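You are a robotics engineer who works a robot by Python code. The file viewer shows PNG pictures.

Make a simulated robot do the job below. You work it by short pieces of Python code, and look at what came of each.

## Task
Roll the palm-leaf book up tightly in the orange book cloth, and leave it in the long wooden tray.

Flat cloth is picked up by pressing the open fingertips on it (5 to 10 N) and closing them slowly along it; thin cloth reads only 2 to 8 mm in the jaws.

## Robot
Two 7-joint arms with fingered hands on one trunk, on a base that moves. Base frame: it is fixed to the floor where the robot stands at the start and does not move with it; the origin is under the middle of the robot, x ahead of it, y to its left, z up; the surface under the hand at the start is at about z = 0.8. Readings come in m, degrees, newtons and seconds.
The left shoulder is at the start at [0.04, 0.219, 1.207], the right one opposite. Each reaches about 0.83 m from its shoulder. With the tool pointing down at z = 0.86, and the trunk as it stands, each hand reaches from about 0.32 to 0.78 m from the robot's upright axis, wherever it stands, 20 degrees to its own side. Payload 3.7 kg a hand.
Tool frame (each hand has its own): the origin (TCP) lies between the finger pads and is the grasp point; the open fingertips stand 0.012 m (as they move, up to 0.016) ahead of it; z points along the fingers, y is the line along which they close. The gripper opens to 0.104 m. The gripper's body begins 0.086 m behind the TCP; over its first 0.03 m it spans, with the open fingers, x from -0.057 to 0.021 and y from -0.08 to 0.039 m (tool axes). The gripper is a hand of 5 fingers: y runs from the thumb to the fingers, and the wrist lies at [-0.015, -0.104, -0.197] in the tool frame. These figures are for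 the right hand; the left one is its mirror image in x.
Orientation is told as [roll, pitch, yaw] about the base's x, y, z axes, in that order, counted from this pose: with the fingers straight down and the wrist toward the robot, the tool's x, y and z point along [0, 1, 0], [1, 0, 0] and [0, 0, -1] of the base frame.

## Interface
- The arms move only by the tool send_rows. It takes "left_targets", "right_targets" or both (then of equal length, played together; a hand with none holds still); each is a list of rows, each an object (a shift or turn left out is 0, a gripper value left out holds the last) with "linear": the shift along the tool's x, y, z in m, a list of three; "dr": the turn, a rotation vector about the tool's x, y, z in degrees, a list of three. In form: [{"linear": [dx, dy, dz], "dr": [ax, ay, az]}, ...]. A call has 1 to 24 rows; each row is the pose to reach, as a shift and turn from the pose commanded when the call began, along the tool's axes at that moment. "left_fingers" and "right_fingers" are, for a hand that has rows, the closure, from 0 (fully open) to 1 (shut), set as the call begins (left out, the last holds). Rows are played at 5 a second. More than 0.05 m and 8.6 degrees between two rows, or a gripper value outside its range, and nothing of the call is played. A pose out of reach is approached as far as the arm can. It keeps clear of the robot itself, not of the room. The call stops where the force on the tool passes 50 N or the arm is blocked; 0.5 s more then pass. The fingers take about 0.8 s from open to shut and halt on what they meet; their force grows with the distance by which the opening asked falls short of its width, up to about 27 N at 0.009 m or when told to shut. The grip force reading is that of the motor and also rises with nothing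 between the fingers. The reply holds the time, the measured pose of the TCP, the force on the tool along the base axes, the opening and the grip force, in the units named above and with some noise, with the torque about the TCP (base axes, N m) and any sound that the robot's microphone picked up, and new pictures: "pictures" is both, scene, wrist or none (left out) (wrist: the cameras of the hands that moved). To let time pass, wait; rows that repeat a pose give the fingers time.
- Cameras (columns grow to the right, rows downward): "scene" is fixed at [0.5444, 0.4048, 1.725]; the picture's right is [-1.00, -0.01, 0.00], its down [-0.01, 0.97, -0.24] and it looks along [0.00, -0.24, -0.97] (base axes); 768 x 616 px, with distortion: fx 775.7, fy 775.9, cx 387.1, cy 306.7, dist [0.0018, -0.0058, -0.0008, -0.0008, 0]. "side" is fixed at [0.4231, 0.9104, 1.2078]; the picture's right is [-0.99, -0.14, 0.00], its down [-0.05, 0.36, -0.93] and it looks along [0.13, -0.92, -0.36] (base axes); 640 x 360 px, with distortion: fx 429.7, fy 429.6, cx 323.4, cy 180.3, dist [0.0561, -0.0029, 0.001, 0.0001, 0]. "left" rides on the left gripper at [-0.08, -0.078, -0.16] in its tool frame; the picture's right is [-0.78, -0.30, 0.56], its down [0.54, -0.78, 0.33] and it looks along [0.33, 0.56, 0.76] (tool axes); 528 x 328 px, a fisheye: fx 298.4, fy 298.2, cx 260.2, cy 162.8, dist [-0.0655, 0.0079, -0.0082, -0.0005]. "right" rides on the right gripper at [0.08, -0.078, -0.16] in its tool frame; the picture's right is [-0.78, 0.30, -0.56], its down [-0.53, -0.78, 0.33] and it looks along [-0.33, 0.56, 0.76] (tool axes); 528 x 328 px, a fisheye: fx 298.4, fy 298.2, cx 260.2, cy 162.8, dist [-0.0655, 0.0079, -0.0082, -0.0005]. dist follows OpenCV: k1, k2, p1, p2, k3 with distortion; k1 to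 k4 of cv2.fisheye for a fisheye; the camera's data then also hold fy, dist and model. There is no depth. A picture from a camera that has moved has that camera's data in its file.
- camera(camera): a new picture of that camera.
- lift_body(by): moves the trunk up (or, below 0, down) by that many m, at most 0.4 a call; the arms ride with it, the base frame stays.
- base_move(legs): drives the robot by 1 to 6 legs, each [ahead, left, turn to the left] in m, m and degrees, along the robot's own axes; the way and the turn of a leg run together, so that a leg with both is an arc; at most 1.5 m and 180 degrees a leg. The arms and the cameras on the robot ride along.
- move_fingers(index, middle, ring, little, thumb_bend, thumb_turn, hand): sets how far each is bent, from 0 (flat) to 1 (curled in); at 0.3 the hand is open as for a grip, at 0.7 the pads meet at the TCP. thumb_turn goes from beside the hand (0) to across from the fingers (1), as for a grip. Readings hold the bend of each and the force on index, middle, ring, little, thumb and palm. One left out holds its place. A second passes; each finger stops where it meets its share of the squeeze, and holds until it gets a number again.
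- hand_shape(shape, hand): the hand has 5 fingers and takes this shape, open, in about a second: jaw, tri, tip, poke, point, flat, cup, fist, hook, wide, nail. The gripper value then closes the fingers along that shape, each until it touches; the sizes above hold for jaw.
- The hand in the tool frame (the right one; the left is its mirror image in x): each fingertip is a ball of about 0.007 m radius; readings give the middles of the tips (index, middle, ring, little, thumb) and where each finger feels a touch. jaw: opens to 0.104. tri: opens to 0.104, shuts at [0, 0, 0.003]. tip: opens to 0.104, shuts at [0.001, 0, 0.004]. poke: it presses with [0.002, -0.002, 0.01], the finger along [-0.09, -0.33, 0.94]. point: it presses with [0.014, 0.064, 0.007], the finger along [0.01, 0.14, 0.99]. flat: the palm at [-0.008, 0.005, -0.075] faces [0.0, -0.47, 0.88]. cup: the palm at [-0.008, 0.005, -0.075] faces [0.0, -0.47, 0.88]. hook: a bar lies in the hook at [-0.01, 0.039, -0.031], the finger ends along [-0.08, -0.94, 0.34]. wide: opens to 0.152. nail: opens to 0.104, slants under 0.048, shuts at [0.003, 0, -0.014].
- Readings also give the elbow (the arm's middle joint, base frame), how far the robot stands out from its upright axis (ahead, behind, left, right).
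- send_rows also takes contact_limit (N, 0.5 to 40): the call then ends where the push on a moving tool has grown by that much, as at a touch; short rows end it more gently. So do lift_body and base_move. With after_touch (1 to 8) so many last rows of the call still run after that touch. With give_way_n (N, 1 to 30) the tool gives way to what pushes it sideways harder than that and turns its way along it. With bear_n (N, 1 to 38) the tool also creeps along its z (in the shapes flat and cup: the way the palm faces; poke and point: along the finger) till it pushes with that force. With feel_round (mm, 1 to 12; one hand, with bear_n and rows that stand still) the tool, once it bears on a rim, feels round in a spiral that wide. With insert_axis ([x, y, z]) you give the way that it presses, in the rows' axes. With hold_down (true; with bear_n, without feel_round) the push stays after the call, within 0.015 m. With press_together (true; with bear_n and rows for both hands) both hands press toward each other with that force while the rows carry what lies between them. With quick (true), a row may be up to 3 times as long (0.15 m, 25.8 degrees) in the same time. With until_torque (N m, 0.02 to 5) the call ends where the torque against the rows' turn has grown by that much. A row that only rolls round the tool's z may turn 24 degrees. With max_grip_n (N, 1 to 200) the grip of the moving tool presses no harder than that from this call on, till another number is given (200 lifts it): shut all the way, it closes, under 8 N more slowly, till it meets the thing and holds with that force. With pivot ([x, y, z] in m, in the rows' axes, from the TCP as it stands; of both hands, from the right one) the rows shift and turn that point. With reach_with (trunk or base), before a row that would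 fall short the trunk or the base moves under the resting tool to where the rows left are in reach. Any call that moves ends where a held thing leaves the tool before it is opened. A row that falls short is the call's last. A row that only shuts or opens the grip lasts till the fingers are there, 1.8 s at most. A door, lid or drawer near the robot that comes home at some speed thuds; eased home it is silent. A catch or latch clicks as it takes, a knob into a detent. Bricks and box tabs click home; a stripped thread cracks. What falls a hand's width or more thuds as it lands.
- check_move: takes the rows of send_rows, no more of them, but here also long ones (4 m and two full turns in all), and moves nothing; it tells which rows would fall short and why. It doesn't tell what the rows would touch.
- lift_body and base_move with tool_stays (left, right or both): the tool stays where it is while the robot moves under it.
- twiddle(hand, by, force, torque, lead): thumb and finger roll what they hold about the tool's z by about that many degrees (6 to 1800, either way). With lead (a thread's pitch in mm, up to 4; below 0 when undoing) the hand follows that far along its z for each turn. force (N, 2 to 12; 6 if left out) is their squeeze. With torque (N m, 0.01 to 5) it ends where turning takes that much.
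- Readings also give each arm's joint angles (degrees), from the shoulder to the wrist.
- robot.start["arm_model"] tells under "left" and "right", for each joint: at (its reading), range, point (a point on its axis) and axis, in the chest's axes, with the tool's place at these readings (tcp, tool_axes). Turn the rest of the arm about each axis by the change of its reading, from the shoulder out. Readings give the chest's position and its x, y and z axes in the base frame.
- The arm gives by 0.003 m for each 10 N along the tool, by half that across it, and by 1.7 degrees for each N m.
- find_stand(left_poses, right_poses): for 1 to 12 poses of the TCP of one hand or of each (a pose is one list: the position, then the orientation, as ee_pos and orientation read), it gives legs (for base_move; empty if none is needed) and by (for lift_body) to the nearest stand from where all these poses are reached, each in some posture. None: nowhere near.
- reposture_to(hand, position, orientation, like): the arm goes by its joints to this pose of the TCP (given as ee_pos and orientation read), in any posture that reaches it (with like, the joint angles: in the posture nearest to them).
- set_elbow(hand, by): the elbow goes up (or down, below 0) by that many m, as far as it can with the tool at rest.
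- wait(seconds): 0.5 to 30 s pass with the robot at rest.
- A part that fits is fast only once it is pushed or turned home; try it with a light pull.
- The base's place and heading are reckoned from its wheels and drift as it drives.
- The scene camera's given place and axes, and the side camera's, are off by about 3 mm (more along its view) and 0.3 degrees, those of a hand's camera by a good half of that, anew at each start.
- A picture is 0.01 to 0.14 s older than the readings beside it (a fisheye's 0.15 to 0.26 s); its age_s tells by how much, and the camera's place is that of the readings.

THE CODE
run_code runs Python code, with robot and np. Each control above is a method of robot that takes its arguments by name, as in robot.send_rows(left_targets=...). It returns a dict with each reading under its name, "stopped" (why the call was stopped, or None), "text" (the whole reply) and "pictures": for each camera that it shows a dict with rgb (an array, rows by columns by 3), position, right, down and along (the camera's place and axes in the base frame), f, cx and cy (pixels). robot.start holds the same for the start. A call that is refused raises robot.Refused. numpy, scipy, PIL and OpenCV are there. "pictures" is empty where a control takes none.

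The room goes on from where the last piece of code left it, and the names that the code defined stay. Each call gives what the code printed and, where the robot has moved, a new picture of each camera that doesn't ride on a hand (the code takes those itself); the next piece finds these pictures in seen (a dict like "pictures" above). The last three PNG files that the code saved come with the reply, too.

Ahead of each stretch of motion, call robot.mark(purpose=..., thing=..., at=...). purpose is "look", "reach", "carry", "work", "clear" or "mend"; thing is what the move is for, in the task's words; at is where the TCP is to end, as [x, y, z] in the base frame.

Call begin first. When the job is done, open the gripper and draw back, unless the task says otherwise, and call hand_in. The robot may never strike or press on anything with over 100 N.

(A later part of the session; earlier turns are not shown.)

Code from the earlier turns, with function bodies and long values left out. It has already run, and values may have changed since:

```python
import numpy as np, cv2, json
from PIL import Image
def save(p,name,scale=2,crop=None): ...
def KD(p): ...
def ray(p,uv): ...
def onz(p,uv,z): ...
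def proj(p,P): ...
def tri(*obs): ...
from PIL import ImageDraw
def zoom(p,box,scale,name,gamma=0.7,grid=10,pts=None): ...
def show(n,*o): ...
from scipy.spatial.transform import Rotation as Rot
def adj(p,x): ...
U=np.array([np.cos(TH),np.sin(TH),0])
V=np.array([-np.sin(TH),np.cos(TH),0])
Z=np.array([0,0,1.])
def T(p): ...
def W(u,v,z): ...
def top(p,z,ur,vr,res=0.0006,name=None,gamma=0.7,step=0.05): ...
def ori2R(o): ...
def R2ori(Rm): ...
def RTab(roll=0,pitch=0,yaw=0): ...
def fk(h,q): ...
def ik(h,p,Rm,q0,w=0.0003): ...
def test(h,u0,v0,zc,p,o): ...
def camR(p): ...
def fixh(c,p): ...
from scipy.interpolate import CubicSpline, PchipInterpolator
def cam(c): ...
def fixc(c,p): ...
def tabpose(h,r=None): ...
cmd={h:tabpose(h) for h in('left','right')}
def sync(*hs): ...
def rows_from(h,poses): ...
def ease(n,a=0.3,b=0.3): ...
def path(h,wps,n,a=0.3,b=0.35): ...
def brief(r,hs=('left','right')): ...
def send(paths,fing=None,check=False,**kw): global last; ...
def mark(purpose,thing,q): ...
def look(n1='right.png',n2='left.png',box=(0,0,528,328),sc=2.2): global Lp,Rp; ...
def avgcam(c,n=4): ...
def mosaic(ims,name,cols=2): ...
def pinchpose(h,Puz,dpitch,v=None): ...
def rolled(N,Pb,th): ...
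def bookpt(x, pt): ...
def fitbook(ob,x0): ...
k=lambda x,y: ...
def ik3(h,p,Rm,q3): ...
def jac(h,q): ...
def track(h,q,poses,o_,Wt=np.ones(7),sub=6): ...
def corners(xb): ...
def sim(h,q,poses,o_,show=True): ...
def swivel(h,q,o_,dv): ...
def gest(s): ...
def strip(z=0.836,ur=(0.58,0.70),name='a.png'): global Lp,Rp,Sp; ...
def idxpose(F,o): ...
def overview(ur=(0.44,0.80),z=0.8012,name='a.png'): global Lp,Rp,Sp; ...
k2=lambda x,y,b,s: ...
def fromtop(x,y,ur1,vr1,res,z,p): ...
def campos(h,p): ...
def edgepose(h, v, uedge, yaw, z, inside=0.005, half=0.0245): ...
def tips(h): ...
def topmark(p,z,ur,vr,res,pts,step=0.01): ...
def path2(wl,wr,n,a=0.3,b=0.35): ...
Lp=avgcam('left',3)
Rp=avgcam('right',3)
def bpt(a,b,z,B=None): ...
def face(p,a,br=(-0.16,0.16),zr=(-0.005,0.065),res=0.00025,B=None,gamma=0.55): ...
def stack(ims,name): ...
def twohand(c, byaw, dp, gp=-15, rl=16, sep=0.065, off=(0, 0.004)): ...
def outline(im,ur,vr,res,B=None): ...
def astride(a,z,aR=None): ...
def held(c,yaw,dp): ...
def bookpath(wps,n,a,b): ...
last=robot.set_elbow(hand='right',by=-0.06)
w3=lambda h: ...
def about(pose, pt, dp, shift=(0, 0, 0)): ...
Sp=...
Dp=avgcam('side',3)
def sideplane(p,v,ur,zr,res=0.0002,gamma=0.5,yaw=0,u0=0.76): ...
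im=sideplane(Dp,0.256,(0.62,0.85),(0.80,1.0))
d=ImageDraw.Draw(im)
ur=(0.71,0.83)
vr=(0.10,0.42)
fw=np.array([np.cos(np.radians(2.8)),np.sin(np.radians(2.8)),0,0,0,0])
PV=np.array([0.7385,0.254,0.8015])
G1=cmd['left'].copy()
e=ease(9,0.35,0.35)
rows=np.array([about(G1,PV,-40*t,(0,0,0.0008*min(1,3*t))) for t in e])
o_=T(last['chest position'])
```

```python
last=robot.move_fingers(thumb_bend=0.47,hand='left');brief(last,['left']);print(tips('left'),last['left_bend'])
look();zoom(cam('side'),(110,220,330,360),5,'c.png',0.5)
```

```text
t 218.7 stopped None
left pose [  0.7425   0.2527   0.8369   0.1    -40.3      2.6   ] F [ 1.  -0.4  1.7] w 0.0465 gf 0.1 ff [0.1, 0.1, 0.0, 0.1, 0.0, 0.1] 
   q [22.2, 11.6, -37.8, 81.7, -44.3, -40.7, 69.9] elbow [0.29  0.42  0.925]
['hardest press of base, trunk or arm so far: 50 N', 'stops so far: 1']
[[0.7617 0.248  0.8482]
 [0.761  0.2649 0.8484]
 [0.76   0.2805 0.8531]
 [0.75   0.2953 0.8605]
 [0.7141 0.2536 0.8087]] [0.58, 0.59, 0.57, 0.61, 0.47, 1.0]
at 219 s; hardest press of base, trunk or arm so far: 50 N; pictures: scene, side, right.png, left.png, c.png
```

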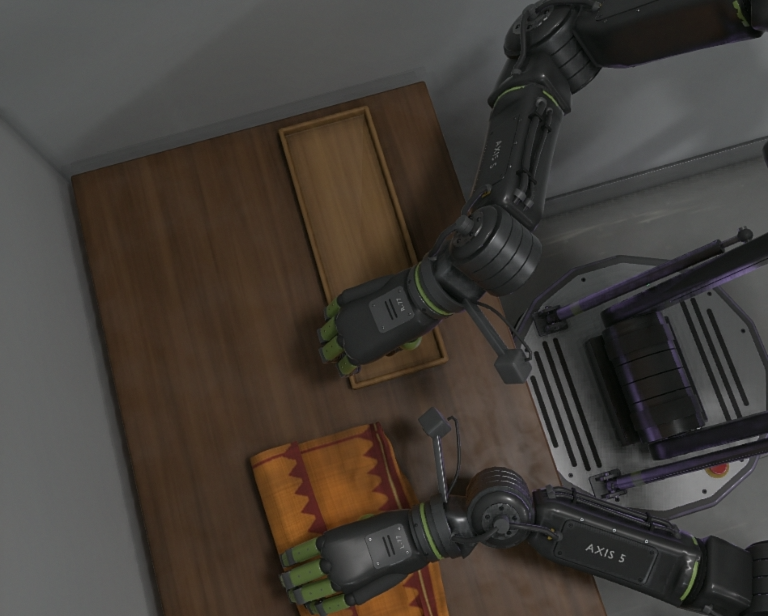

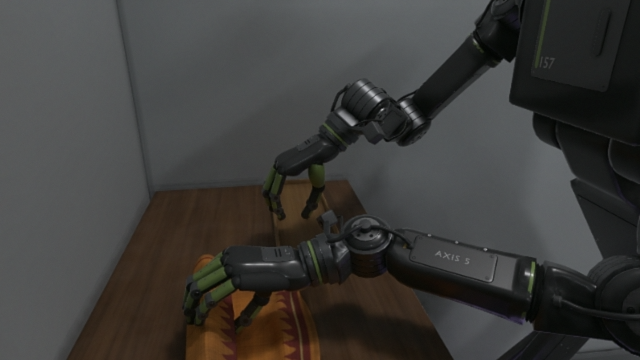

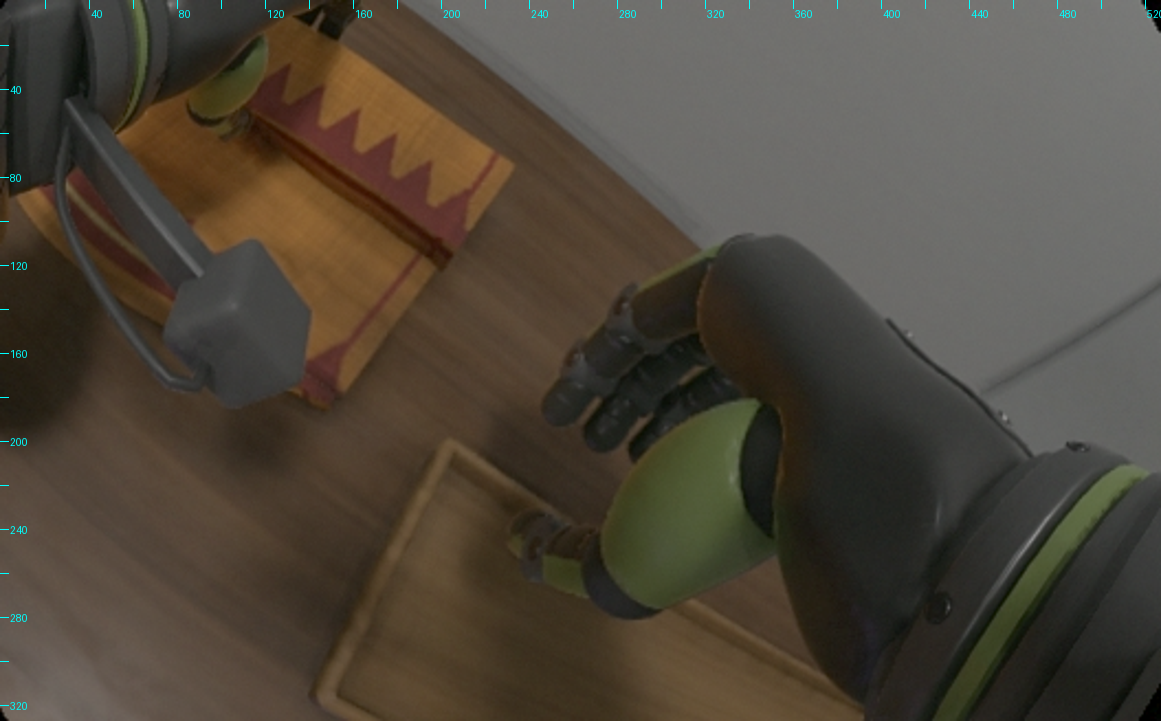

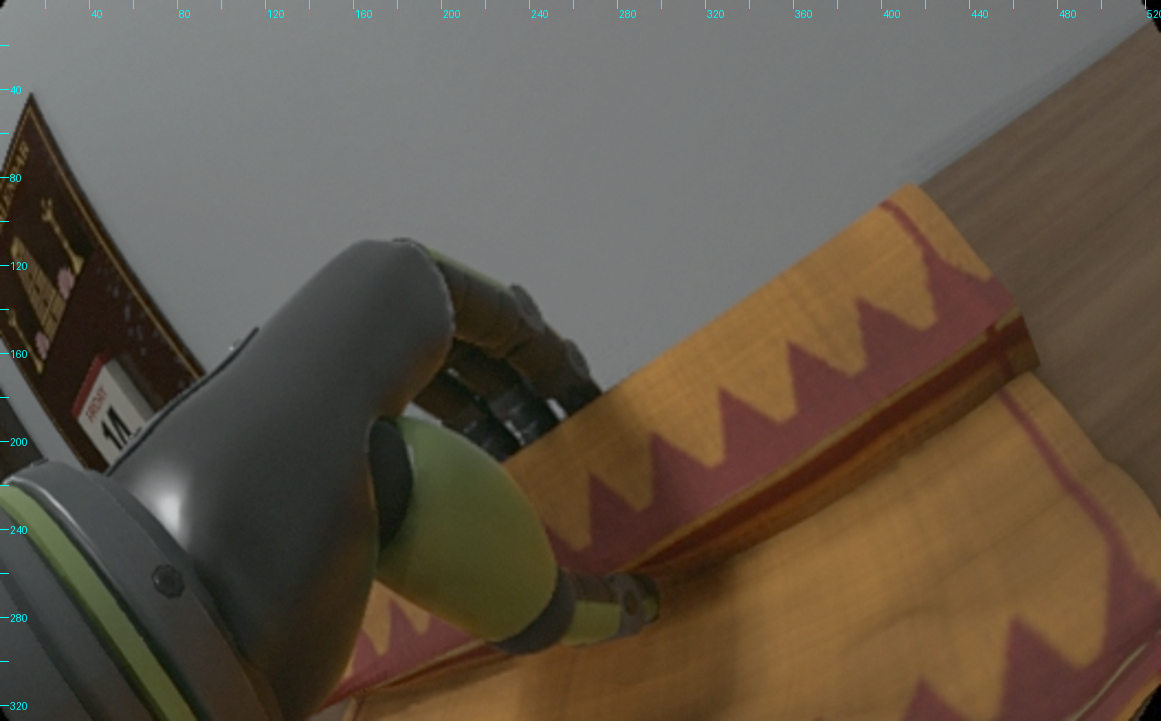

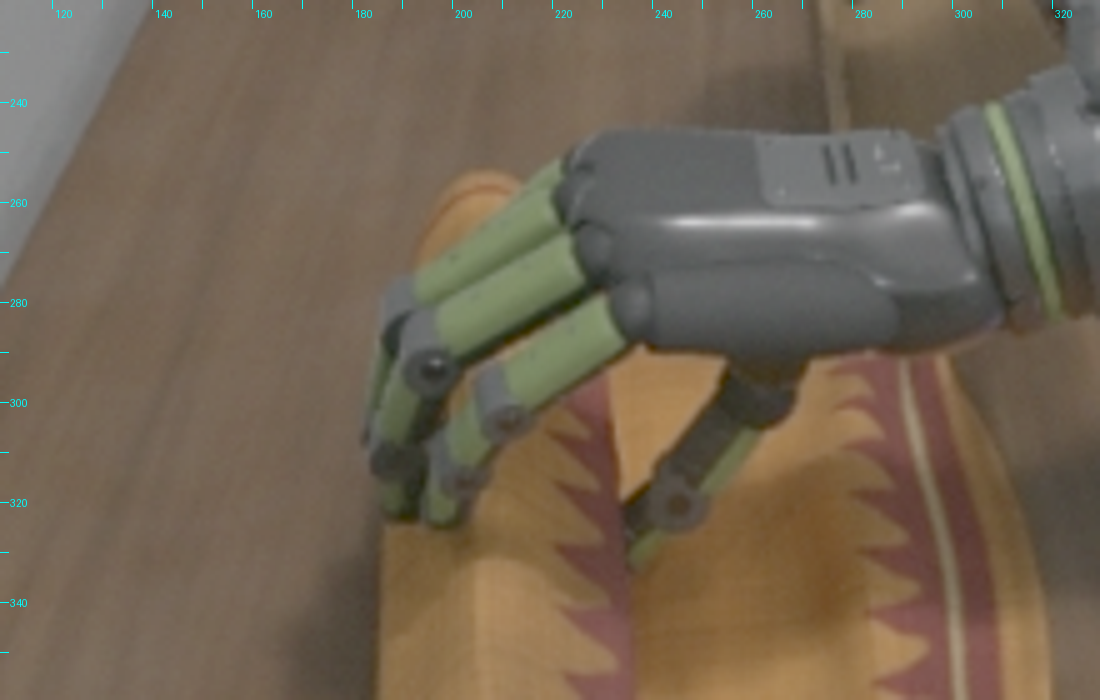

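```python
last=robot.move_fingers(index=0.535,middle=0.535,ring=0.535,little=0.53,hand='left');brief(last,['left']);print(tips('left'),last['left_bend'])
look();zoom(cam('side'),(110,220,330,360),5,'c.png',0.5)
```

```text
t 219.6 stopped None
left pose [  0.7423   0.2523   0.8362   0.2    -40.1      2.5   ] F [ 0.1 -0.3  0. ] w 0.0523 gf 0.0 ff [0.0, 0.1, 0.0, 0.0, 0.0, 0.0] 
   q [22.2, 11.6, -37.8, 81.6, -44.3, -40.7, 69.9] elbow [0.29  0.421 0.926]
['hardest press of base, trunk or arm so far: 50 N', 'stops so far: 1']
[[0.7665 0.2469 0.8515]
 [0.766  0.2645 0.8525]
 [0.7623 0.2807 0.8554]
 [0.7564 0.2951 0.8651]
 [0.7155 0.2521 0.8087]] [0.53, 0.53, 0.54, 0.53, 0.47, 1.0]
at 220 s; hardest press of base, trunk or arm so far: 50 N; pictures: scene, side, right.png, left.png, c.png
```

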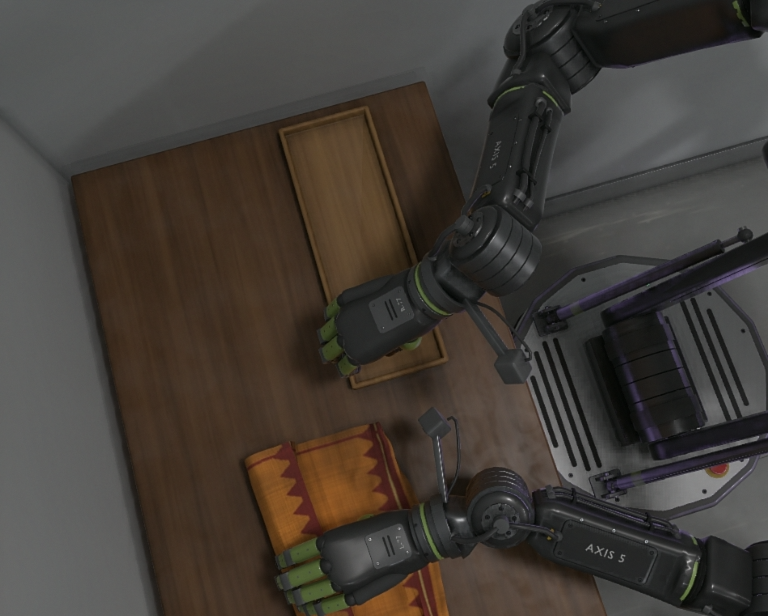

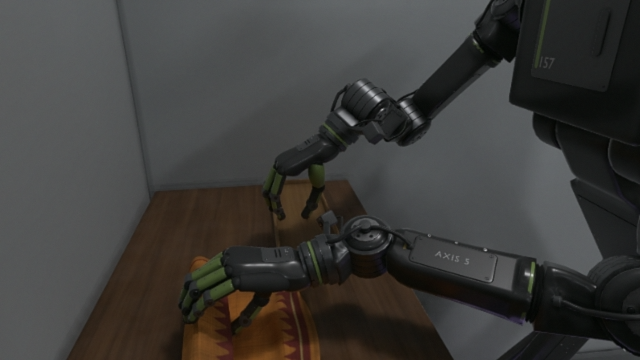

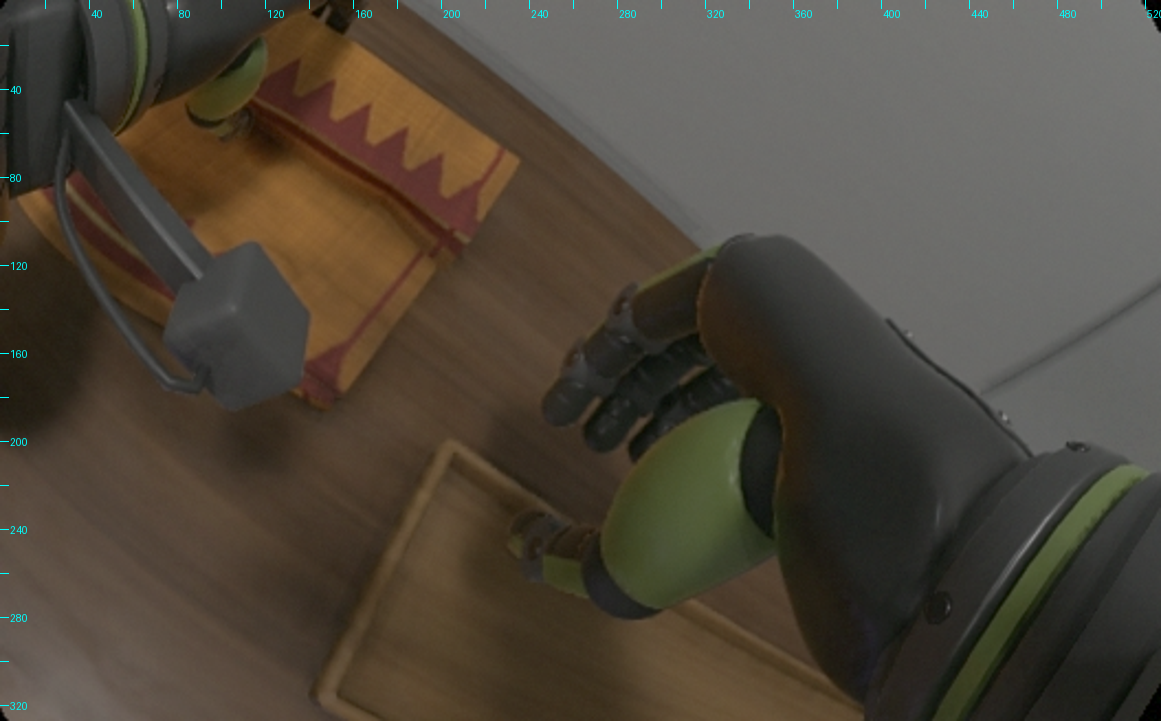

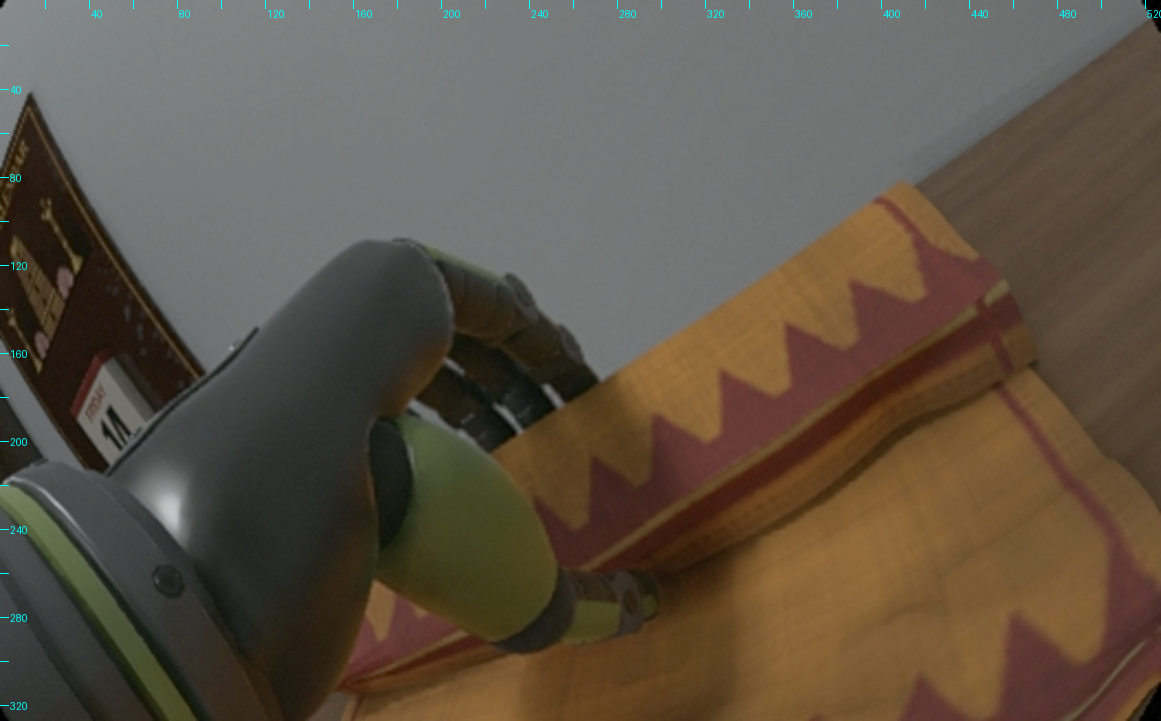

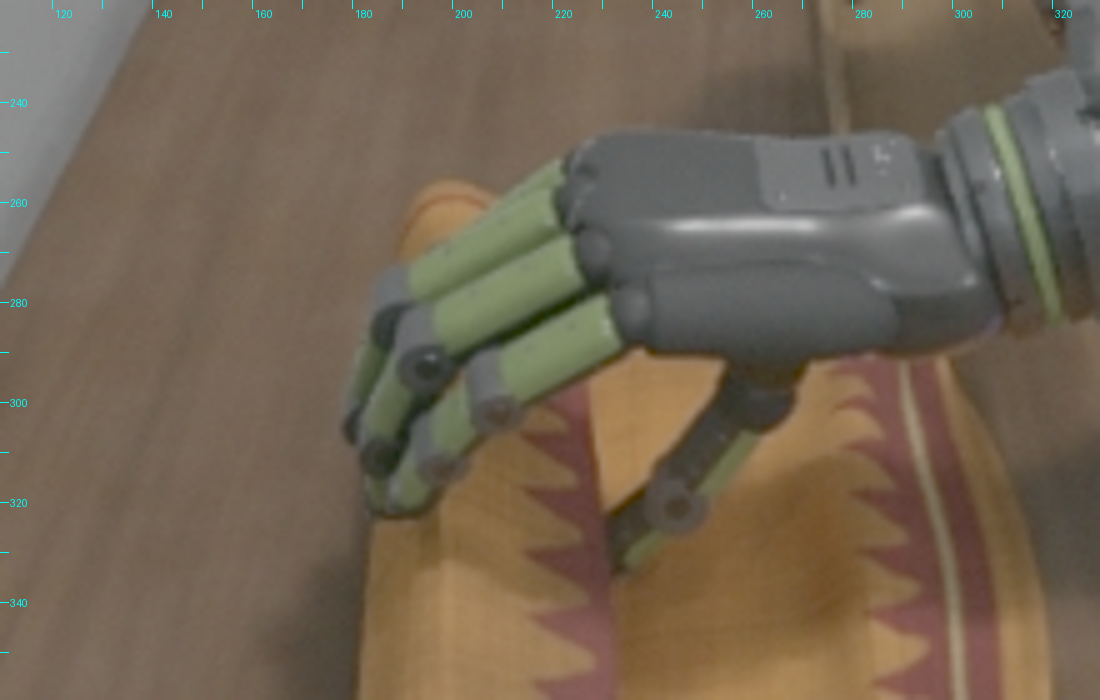

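```python
def pushrows(pose,F,PVt,wps,n,a=0.2,b=0.25):
    Wp=np.array([[0,0,0]]+wps,float);d=np.linalg.norm(np.diff(Wp,axis=0)*[1,0.8,1],axis=1)+1e-6;s=np.r_[0,np.cumsum(d)];s/=s[-1]
    Q=PchipInterpolator(s,Wp,axis=0)(ease(n,a,b))
    x=(F-PVt)@fw[:3];z=F[2]-PVt[2];r0=np.hypot(x,z);a0=np.arctan2(z,x);out=[]
    for dphi,dp,dr in Q:
        r=r0+dr/1000;an=a0+np.radians(dphi)
        out.append(about(pose,F,dp,(r*np.cos(an)-x)*fw[:3]+[0,0,r*np.sin(an)-z]))
    return np.array(out)
sync('left');F=tips('left')[:2].mean(0)
rows=pushrows(cmd['left'],F,PV,[[0,8,0.3],[1,16,0.3],[9,23,0],[19,29,0],[26,32,3]],12)
print(np.round(rows,4))
send({'left':rows})
print(tips('left'),last['text'][-300:])
look();zoom(cam('side'),(110,220,330,360),5,'c.png',0.5)
```

```text
[[  0.742    0.2522   0.8367   0.1926 -39.0046   2.5047]
 [  0.7411   0.2522   0.8386   0.1672 -34.9629   2.52  ]
 [  0.7399   0.2521   0.8412   0.1364 -29.4702   2.5364]
 [  0.7382   0.2521   0.8441   0.1099 -24.2099   2.5484]
 [  0.7353   0.2519   0.8469   0.0934 -20.6878   2.5547]
 [  0.7309   0.2517   0.8499   0.0806 -17.8409   2.5589]
 [  0.727    0.2515   0.8524   0.0691 -15.2077   2.5622]
 [  0.723    0.2513   0.8547   0.059  -12.8192   2.5647]
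 [  0.7191   0.2511   0.8565   0.0504 -10.7771   2.5664]
 [  0.7156   0.251    0.859    0.0438  -9.169    2.5676]
 [  0.7134   0.2508   0.861    0.0402  -8.2969   2.5681]
 [  0.7128   0.2508   0.8615   0.0394  -8.1003   2.5682]]
t 220.6 stopped stopped in row 3 (left hand): the held thing left the tool; the commanded pose is now the measured one
left pose [  0.7417   0.252    0.8394   0.1    -36.6      2.7   ] F [ 0.5 -0.3 -0.6] w 0.0523 gf 0.1 ff [0.0, 0.1, 0.1, 0.0, 0.0, 0.0] 
   q [23.5, 12.0, -38.0, 83.1, -36.4, -43.7, 63.8] elbow [0.294 0.423 0.927]
["left joints allow a turn about the tool's z of: [340.0, -40.0]", 'hardest press of base, trunk or arm so far: 50 N', 'stops so far: 1', 'stopped in row 3 (left hand): the held thing left the tool; the commanded pose is now the measured one']
[[0.7668 0.2468 0.8532]
 [0.7663 0.2644 0.8541]
 [0.7628 0.2805 0.8572]
 [0.7582 0.2949 0.8675]
 [0.7133 0.2517 0.8136]] ]
chest position: [0.0645, 0.1789, 1.2091]
chest axes: [[0.9568, 0.2907, -0.0019], [-0.2907, 0.9568, 0.0001], [0.0018, 0.0004, 1.0]]
hardest press of base, trunk or arm so far: 50 N
stops so far: 1
stopped in row 3 (left hand): the held thing left the tool; the commanded pose is now the measured one
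at 221 s; hardest press of base, trunk or arm so far: 50 N; pictures: scene, side, right.png, left.png, c.png
```

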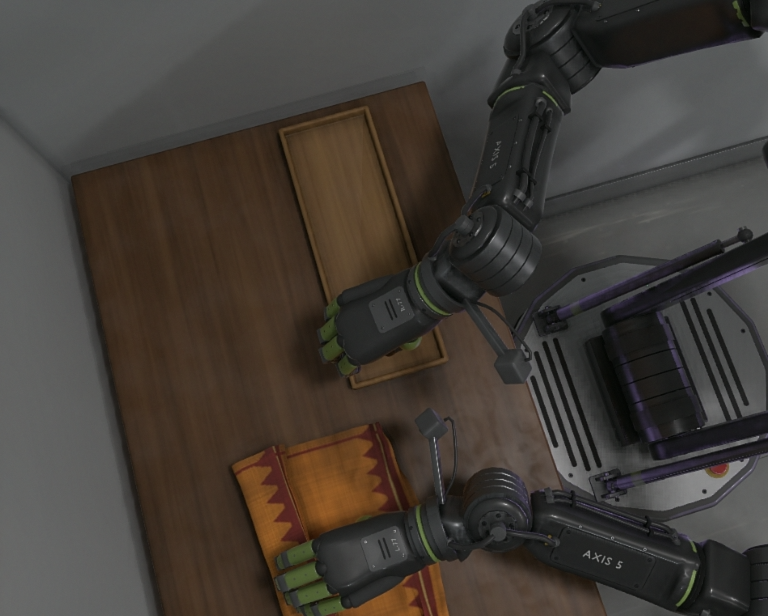

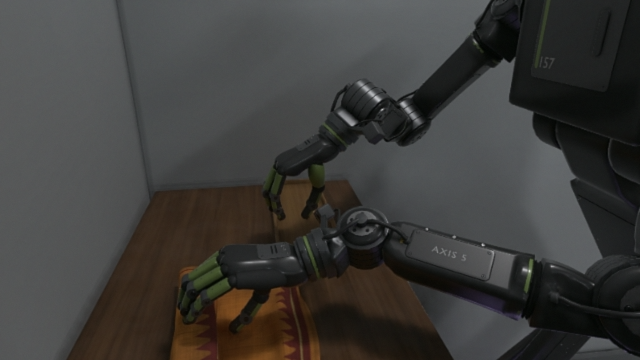

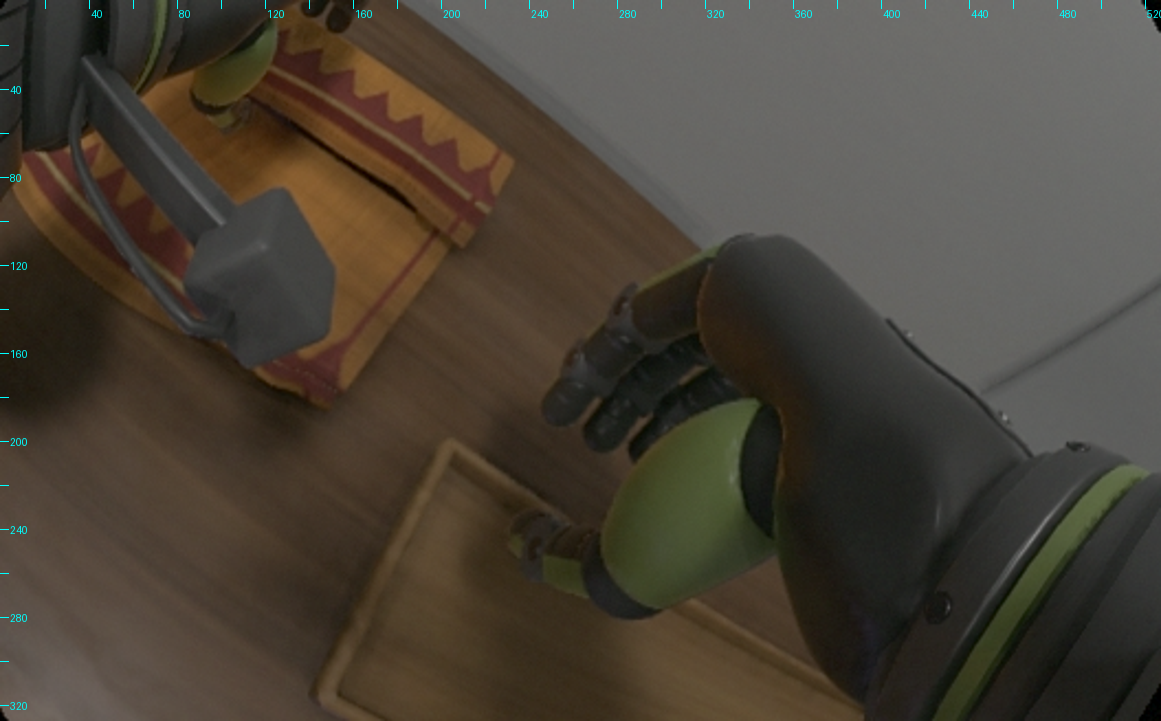

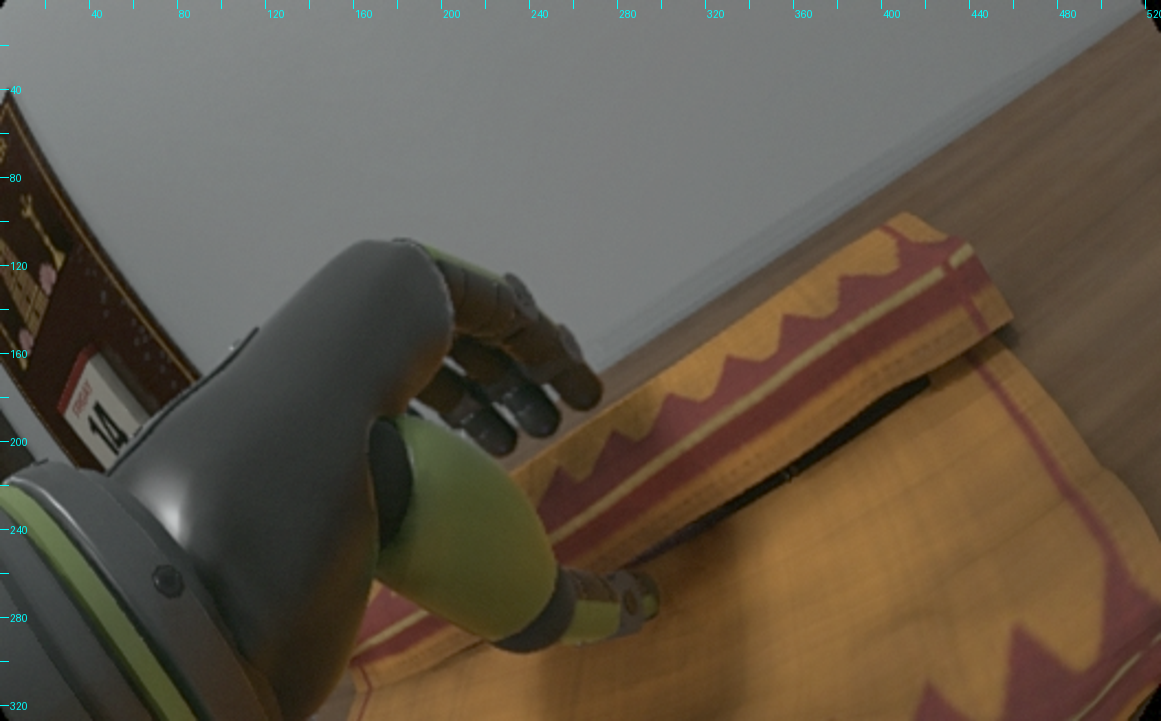

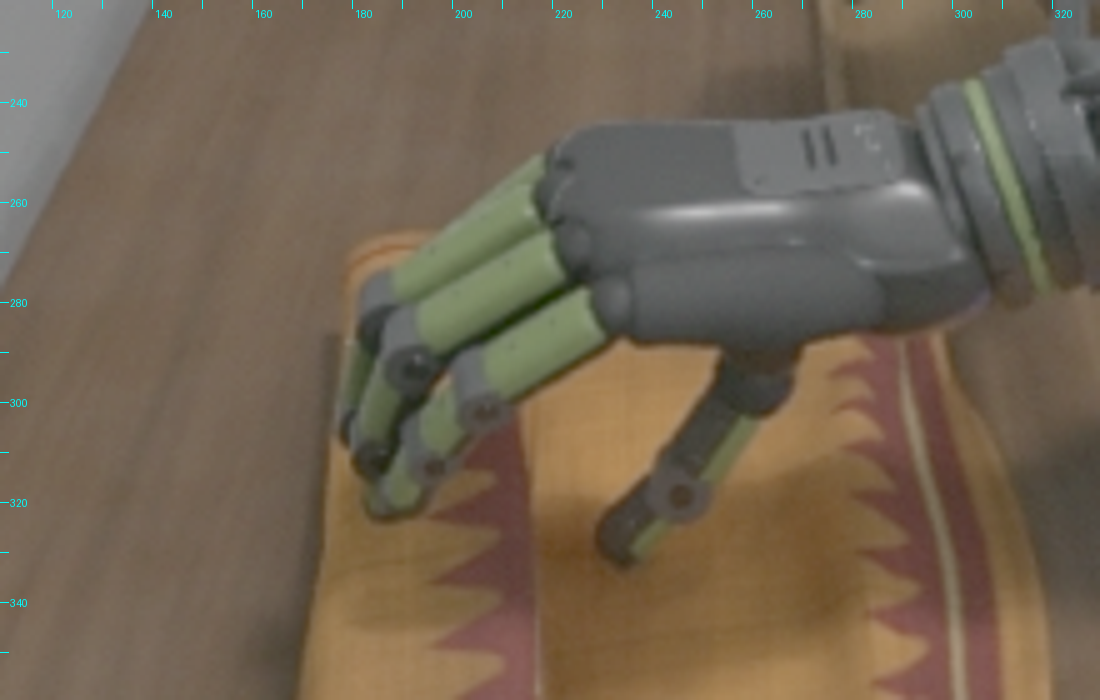

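```python
sync('left')
mark('mend','palm-leaf book',[0.7635,0.2545,0.825,0,0,2.8])
G1=np.array([0.7635,0.2545,0.8252,0,0,2.8])
rows=path('left',[about(G1,PV,-24,(0,0,0.004)),about(G1,PV,-10,(0,0,0.003)),G1],8,0.3,0.4)
send({'left':rows},{'left':0.37})
last=robot.move_fingers(index=0.565,middle=0.565,ring=0.565,little=0.45,thumb_bend=0.60,hand='left');brief(last,['left'])
print(tips('left'),last['left_fingertips'],last['left_bend'])
look();zoom(cam('side'),(110,220,330,360),5,'c.png',0.5)
```

```text
t 223.0 stopped None
left pose [ 0.7628  0.2557  0.8255  0.1    -0.4     2.8   ] F [-0.1 -1.   0.6] w 0.0659 gf 0.0 ff [0.0, 0.1, 0.0, 0.0, 0.0, 0.0] 
   q [45.7, 7.0, -36.2, 61.7, 9.6, -66.0, 33.9] elbow [0.393 0.396 1.001]
["left joints allow a turn about the tool's z of: [70.0, -50.0]", 'hardest press of base, trunk or arm so far: 50 N', 'stops so far: 1']
t 224.3 stopped None
left pose [ 0.7628  0.2562  0.8256  0.2    -0.4     2.7   ] F [0.6 0.5 0.4] w 0.0447 gf 1.1 ff [0.3, 0.0, 0.2, 0.0, 1.3, 0.0] 
   q [45.7, 7.0, -36.2, 61.8, 9.5, -65.9, 33.9] elbow [0.395 0.397 1.   ]
['hardest press of base, trunk or arm so far: 50 N', 'stops so far: 1']
[[0.795  0.2525 0.8217]
 [0.7933 0.2697 0.8208]
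 [0.7897 0.2856 0.8257]
 [0.8003 0.2999 0.8374]
 [0.7361 0.2525 0.8215]] [[-0.0052, 0.0319, 0.0041], [0.0121, 0.031, 0.0051], [0.0281, 0.0282, 0.0002], [0.042, 0.0396, -0.0114], [-0.0024, -0.0269, 0.0039]] [0.5, 0.51, 0.53, 0.46, 0.59, 0.99]
at 224 s; hardest press of base, trunk or arm so far: 50 N; pictures: scene, side, right.png, left.png, c.png
```

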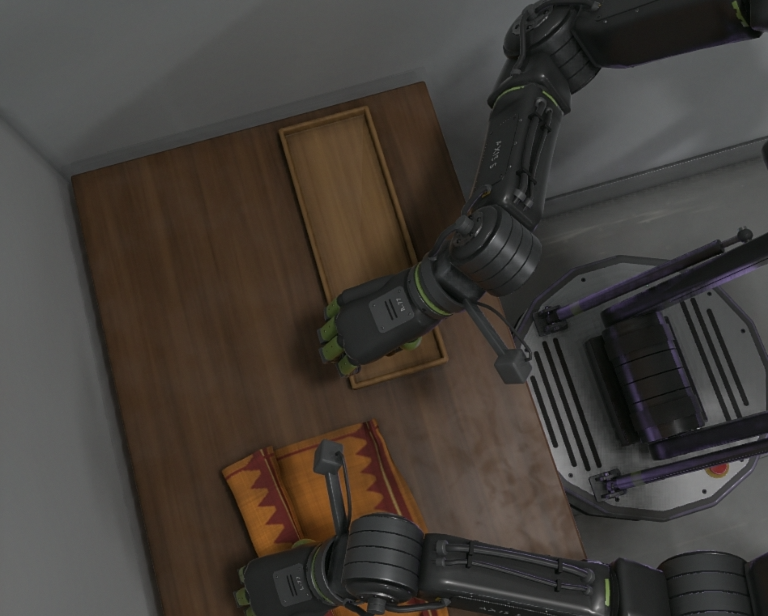

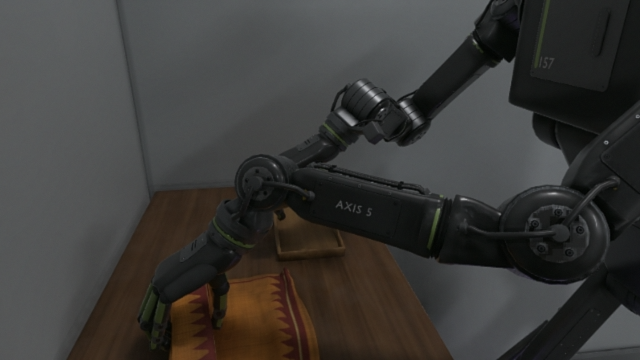

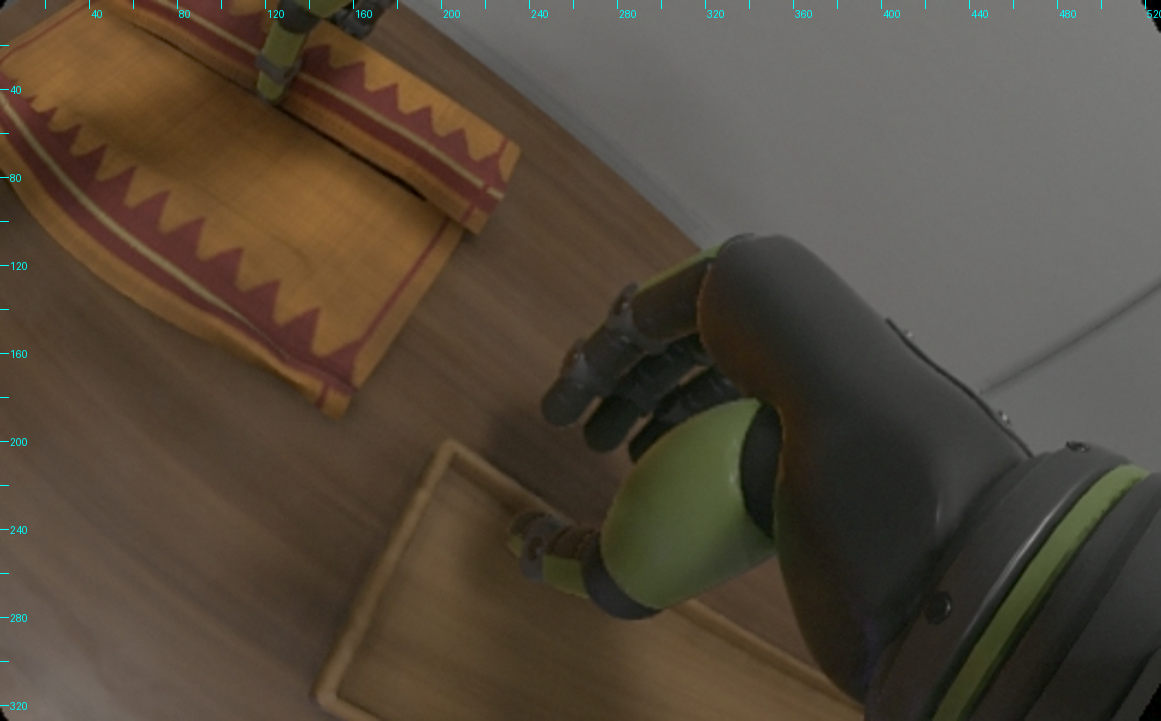

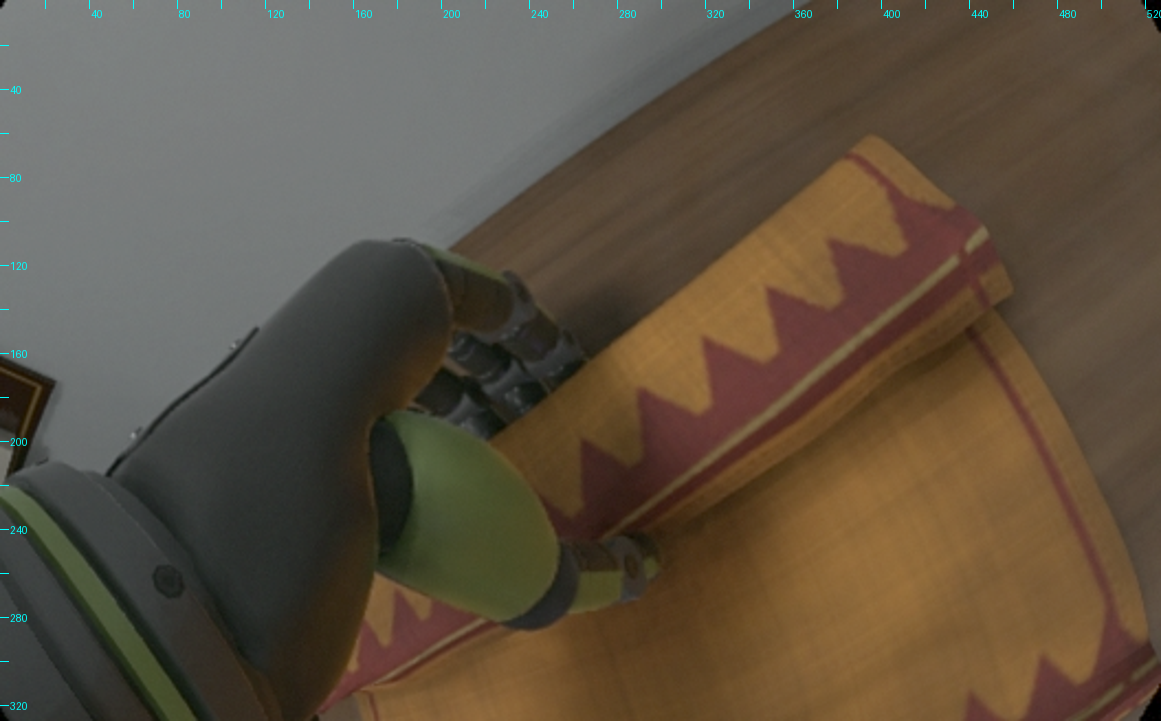

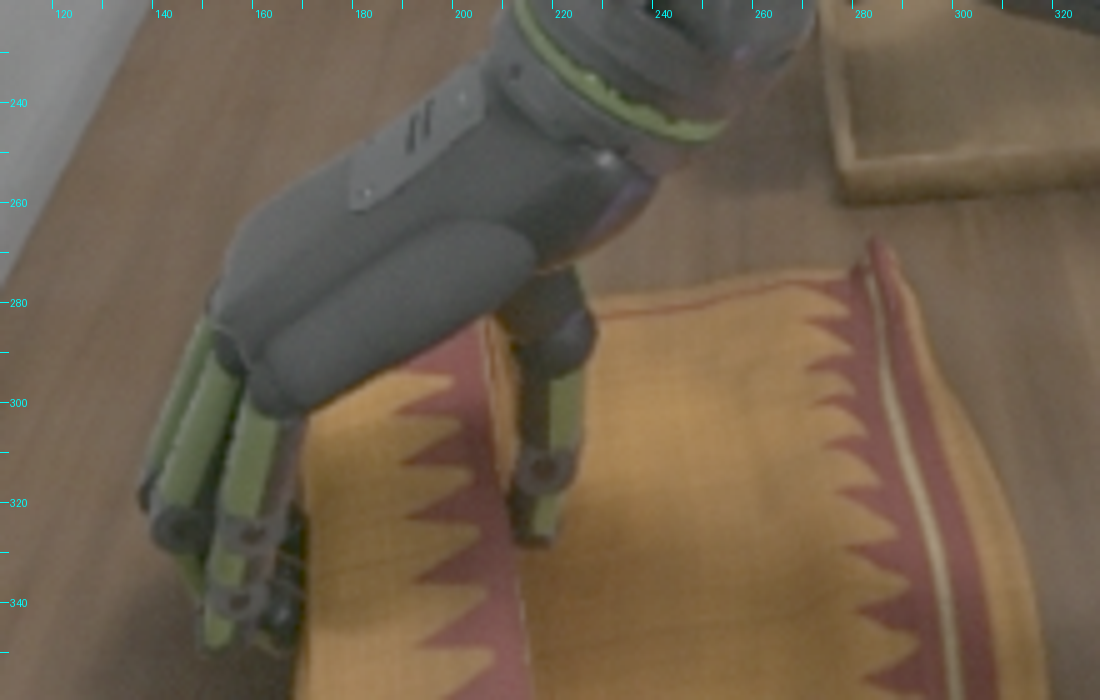

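```python
Sp=cam('scene')
BK=dict(c=np.array([0.7645,0.262,0.8015]),yaw=7)
ur=(0.71,0.83);vr=(0.10,0.42)
stack([outline(topmark(p,0.8345,ur,vr,0.00025,[]),ur,vr,0.00025) for p in (Sp,Lp)],'b.png')
```

```text
at 224 s; hardest press of base, trunk or arm so far: 50 N; pictures: b.png
```

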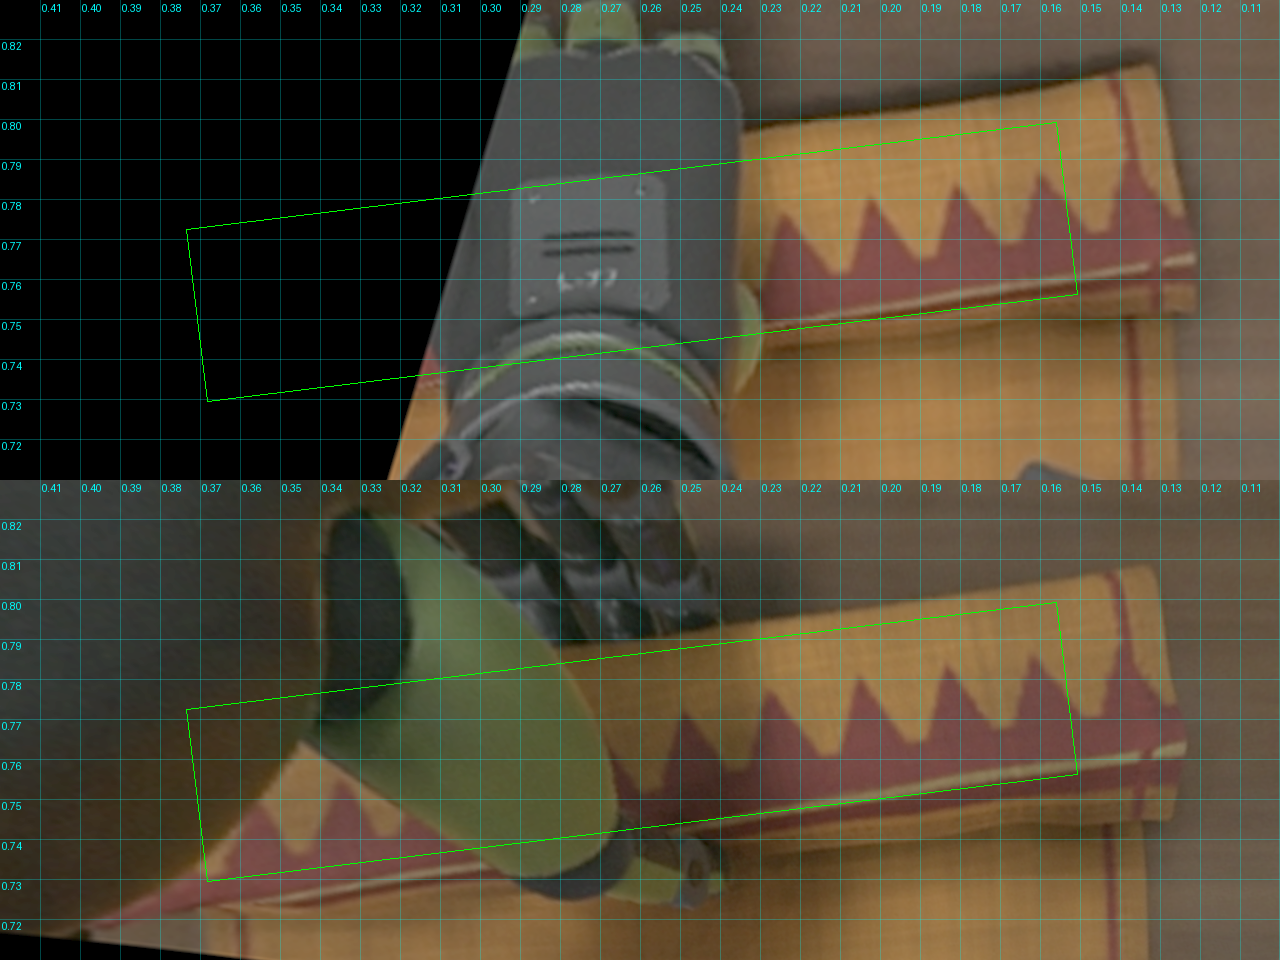

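```python
sync('left');G1=cmd['left'].copy()
def yawabout(pose,pt,dy):
    Rm=Rot.from_euler('z',dy,degrees=True).as_matrix()
    return np.r_[pt+Rm@(pose[:3]-pt),R2ori(Rm@ori2R(pose[3:]))]
E=np.array([0.778,0.16,0.8015])
fw=np.array([np.cos(np.radians(3.5)),np.sin(np.radians(3.5)),0,0,0,0])
PV=yawabout(np.array([0.7446,0.2525,0.8015,0,0,0]),E,-4.5)[:3]
ey=np.r_[ease(4,0.4,0.4),np.ones(7)];et=np.r_[0,0,0,ease(8,0.35,0.35)]
rows=np.array([about(yawabout(G1,E,-4.5*a),PV,-36*t,(0,0,0.0003)) for a,t in zip(ey,et)])
mark('work','palm-leaf book',rows[-1])
send({'left':rows})
print(PV,tips('left'),last['left_fingertips'],last['left_bend'])
look();zoom(cam('side'),(110,220,330,360),5,'c.png',0.5)
```

```text
t 227.0 stopped None
left pose [  0.7523   0.2555   0.8316   3.8    -35.6     -3.    ] F [-1.4  0.5 -0.6] w 0.0447 gf 1.4 ff [0.5, 0.0, 0.1, 0.0, 1.6, 0.0] 
   q [24.6, 11.4, -36.0, 79.4, -33.3, -38.5, 57.2] elbow [0.3   0.418 0.935]
["left joints allow a turn about the tool's z of: [90.0, -40.0]", 'hardest press of base, trunk or arm so far: 50 N', 'stops so far: 1']
[0.752  0.2548 0.8015] [[0.78   0.2474 0.8457]
 [0.7797 0.2656 0.8461]
 [0.776  0.2809 0.848 ]
 [0.7795 0.2953 0.8686]
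 [0.7316 0.2569 0.8114]] [[-0.0069, 0.031, 0.0044], [0.0113, 0.0302, 0.0045], [0.0266, 0.0277, 0.0014], [0.0421, 0.0419, -0.0127], [0.0, -0.0287, 0.0043]] [0.52, 0.52, 0.54, 0.45, 0.59, 1.0]
at 227 s; hardest press of base, trunk or arm so far: 50 N; pictures: scene, side, right.png, left.png, c.png
```

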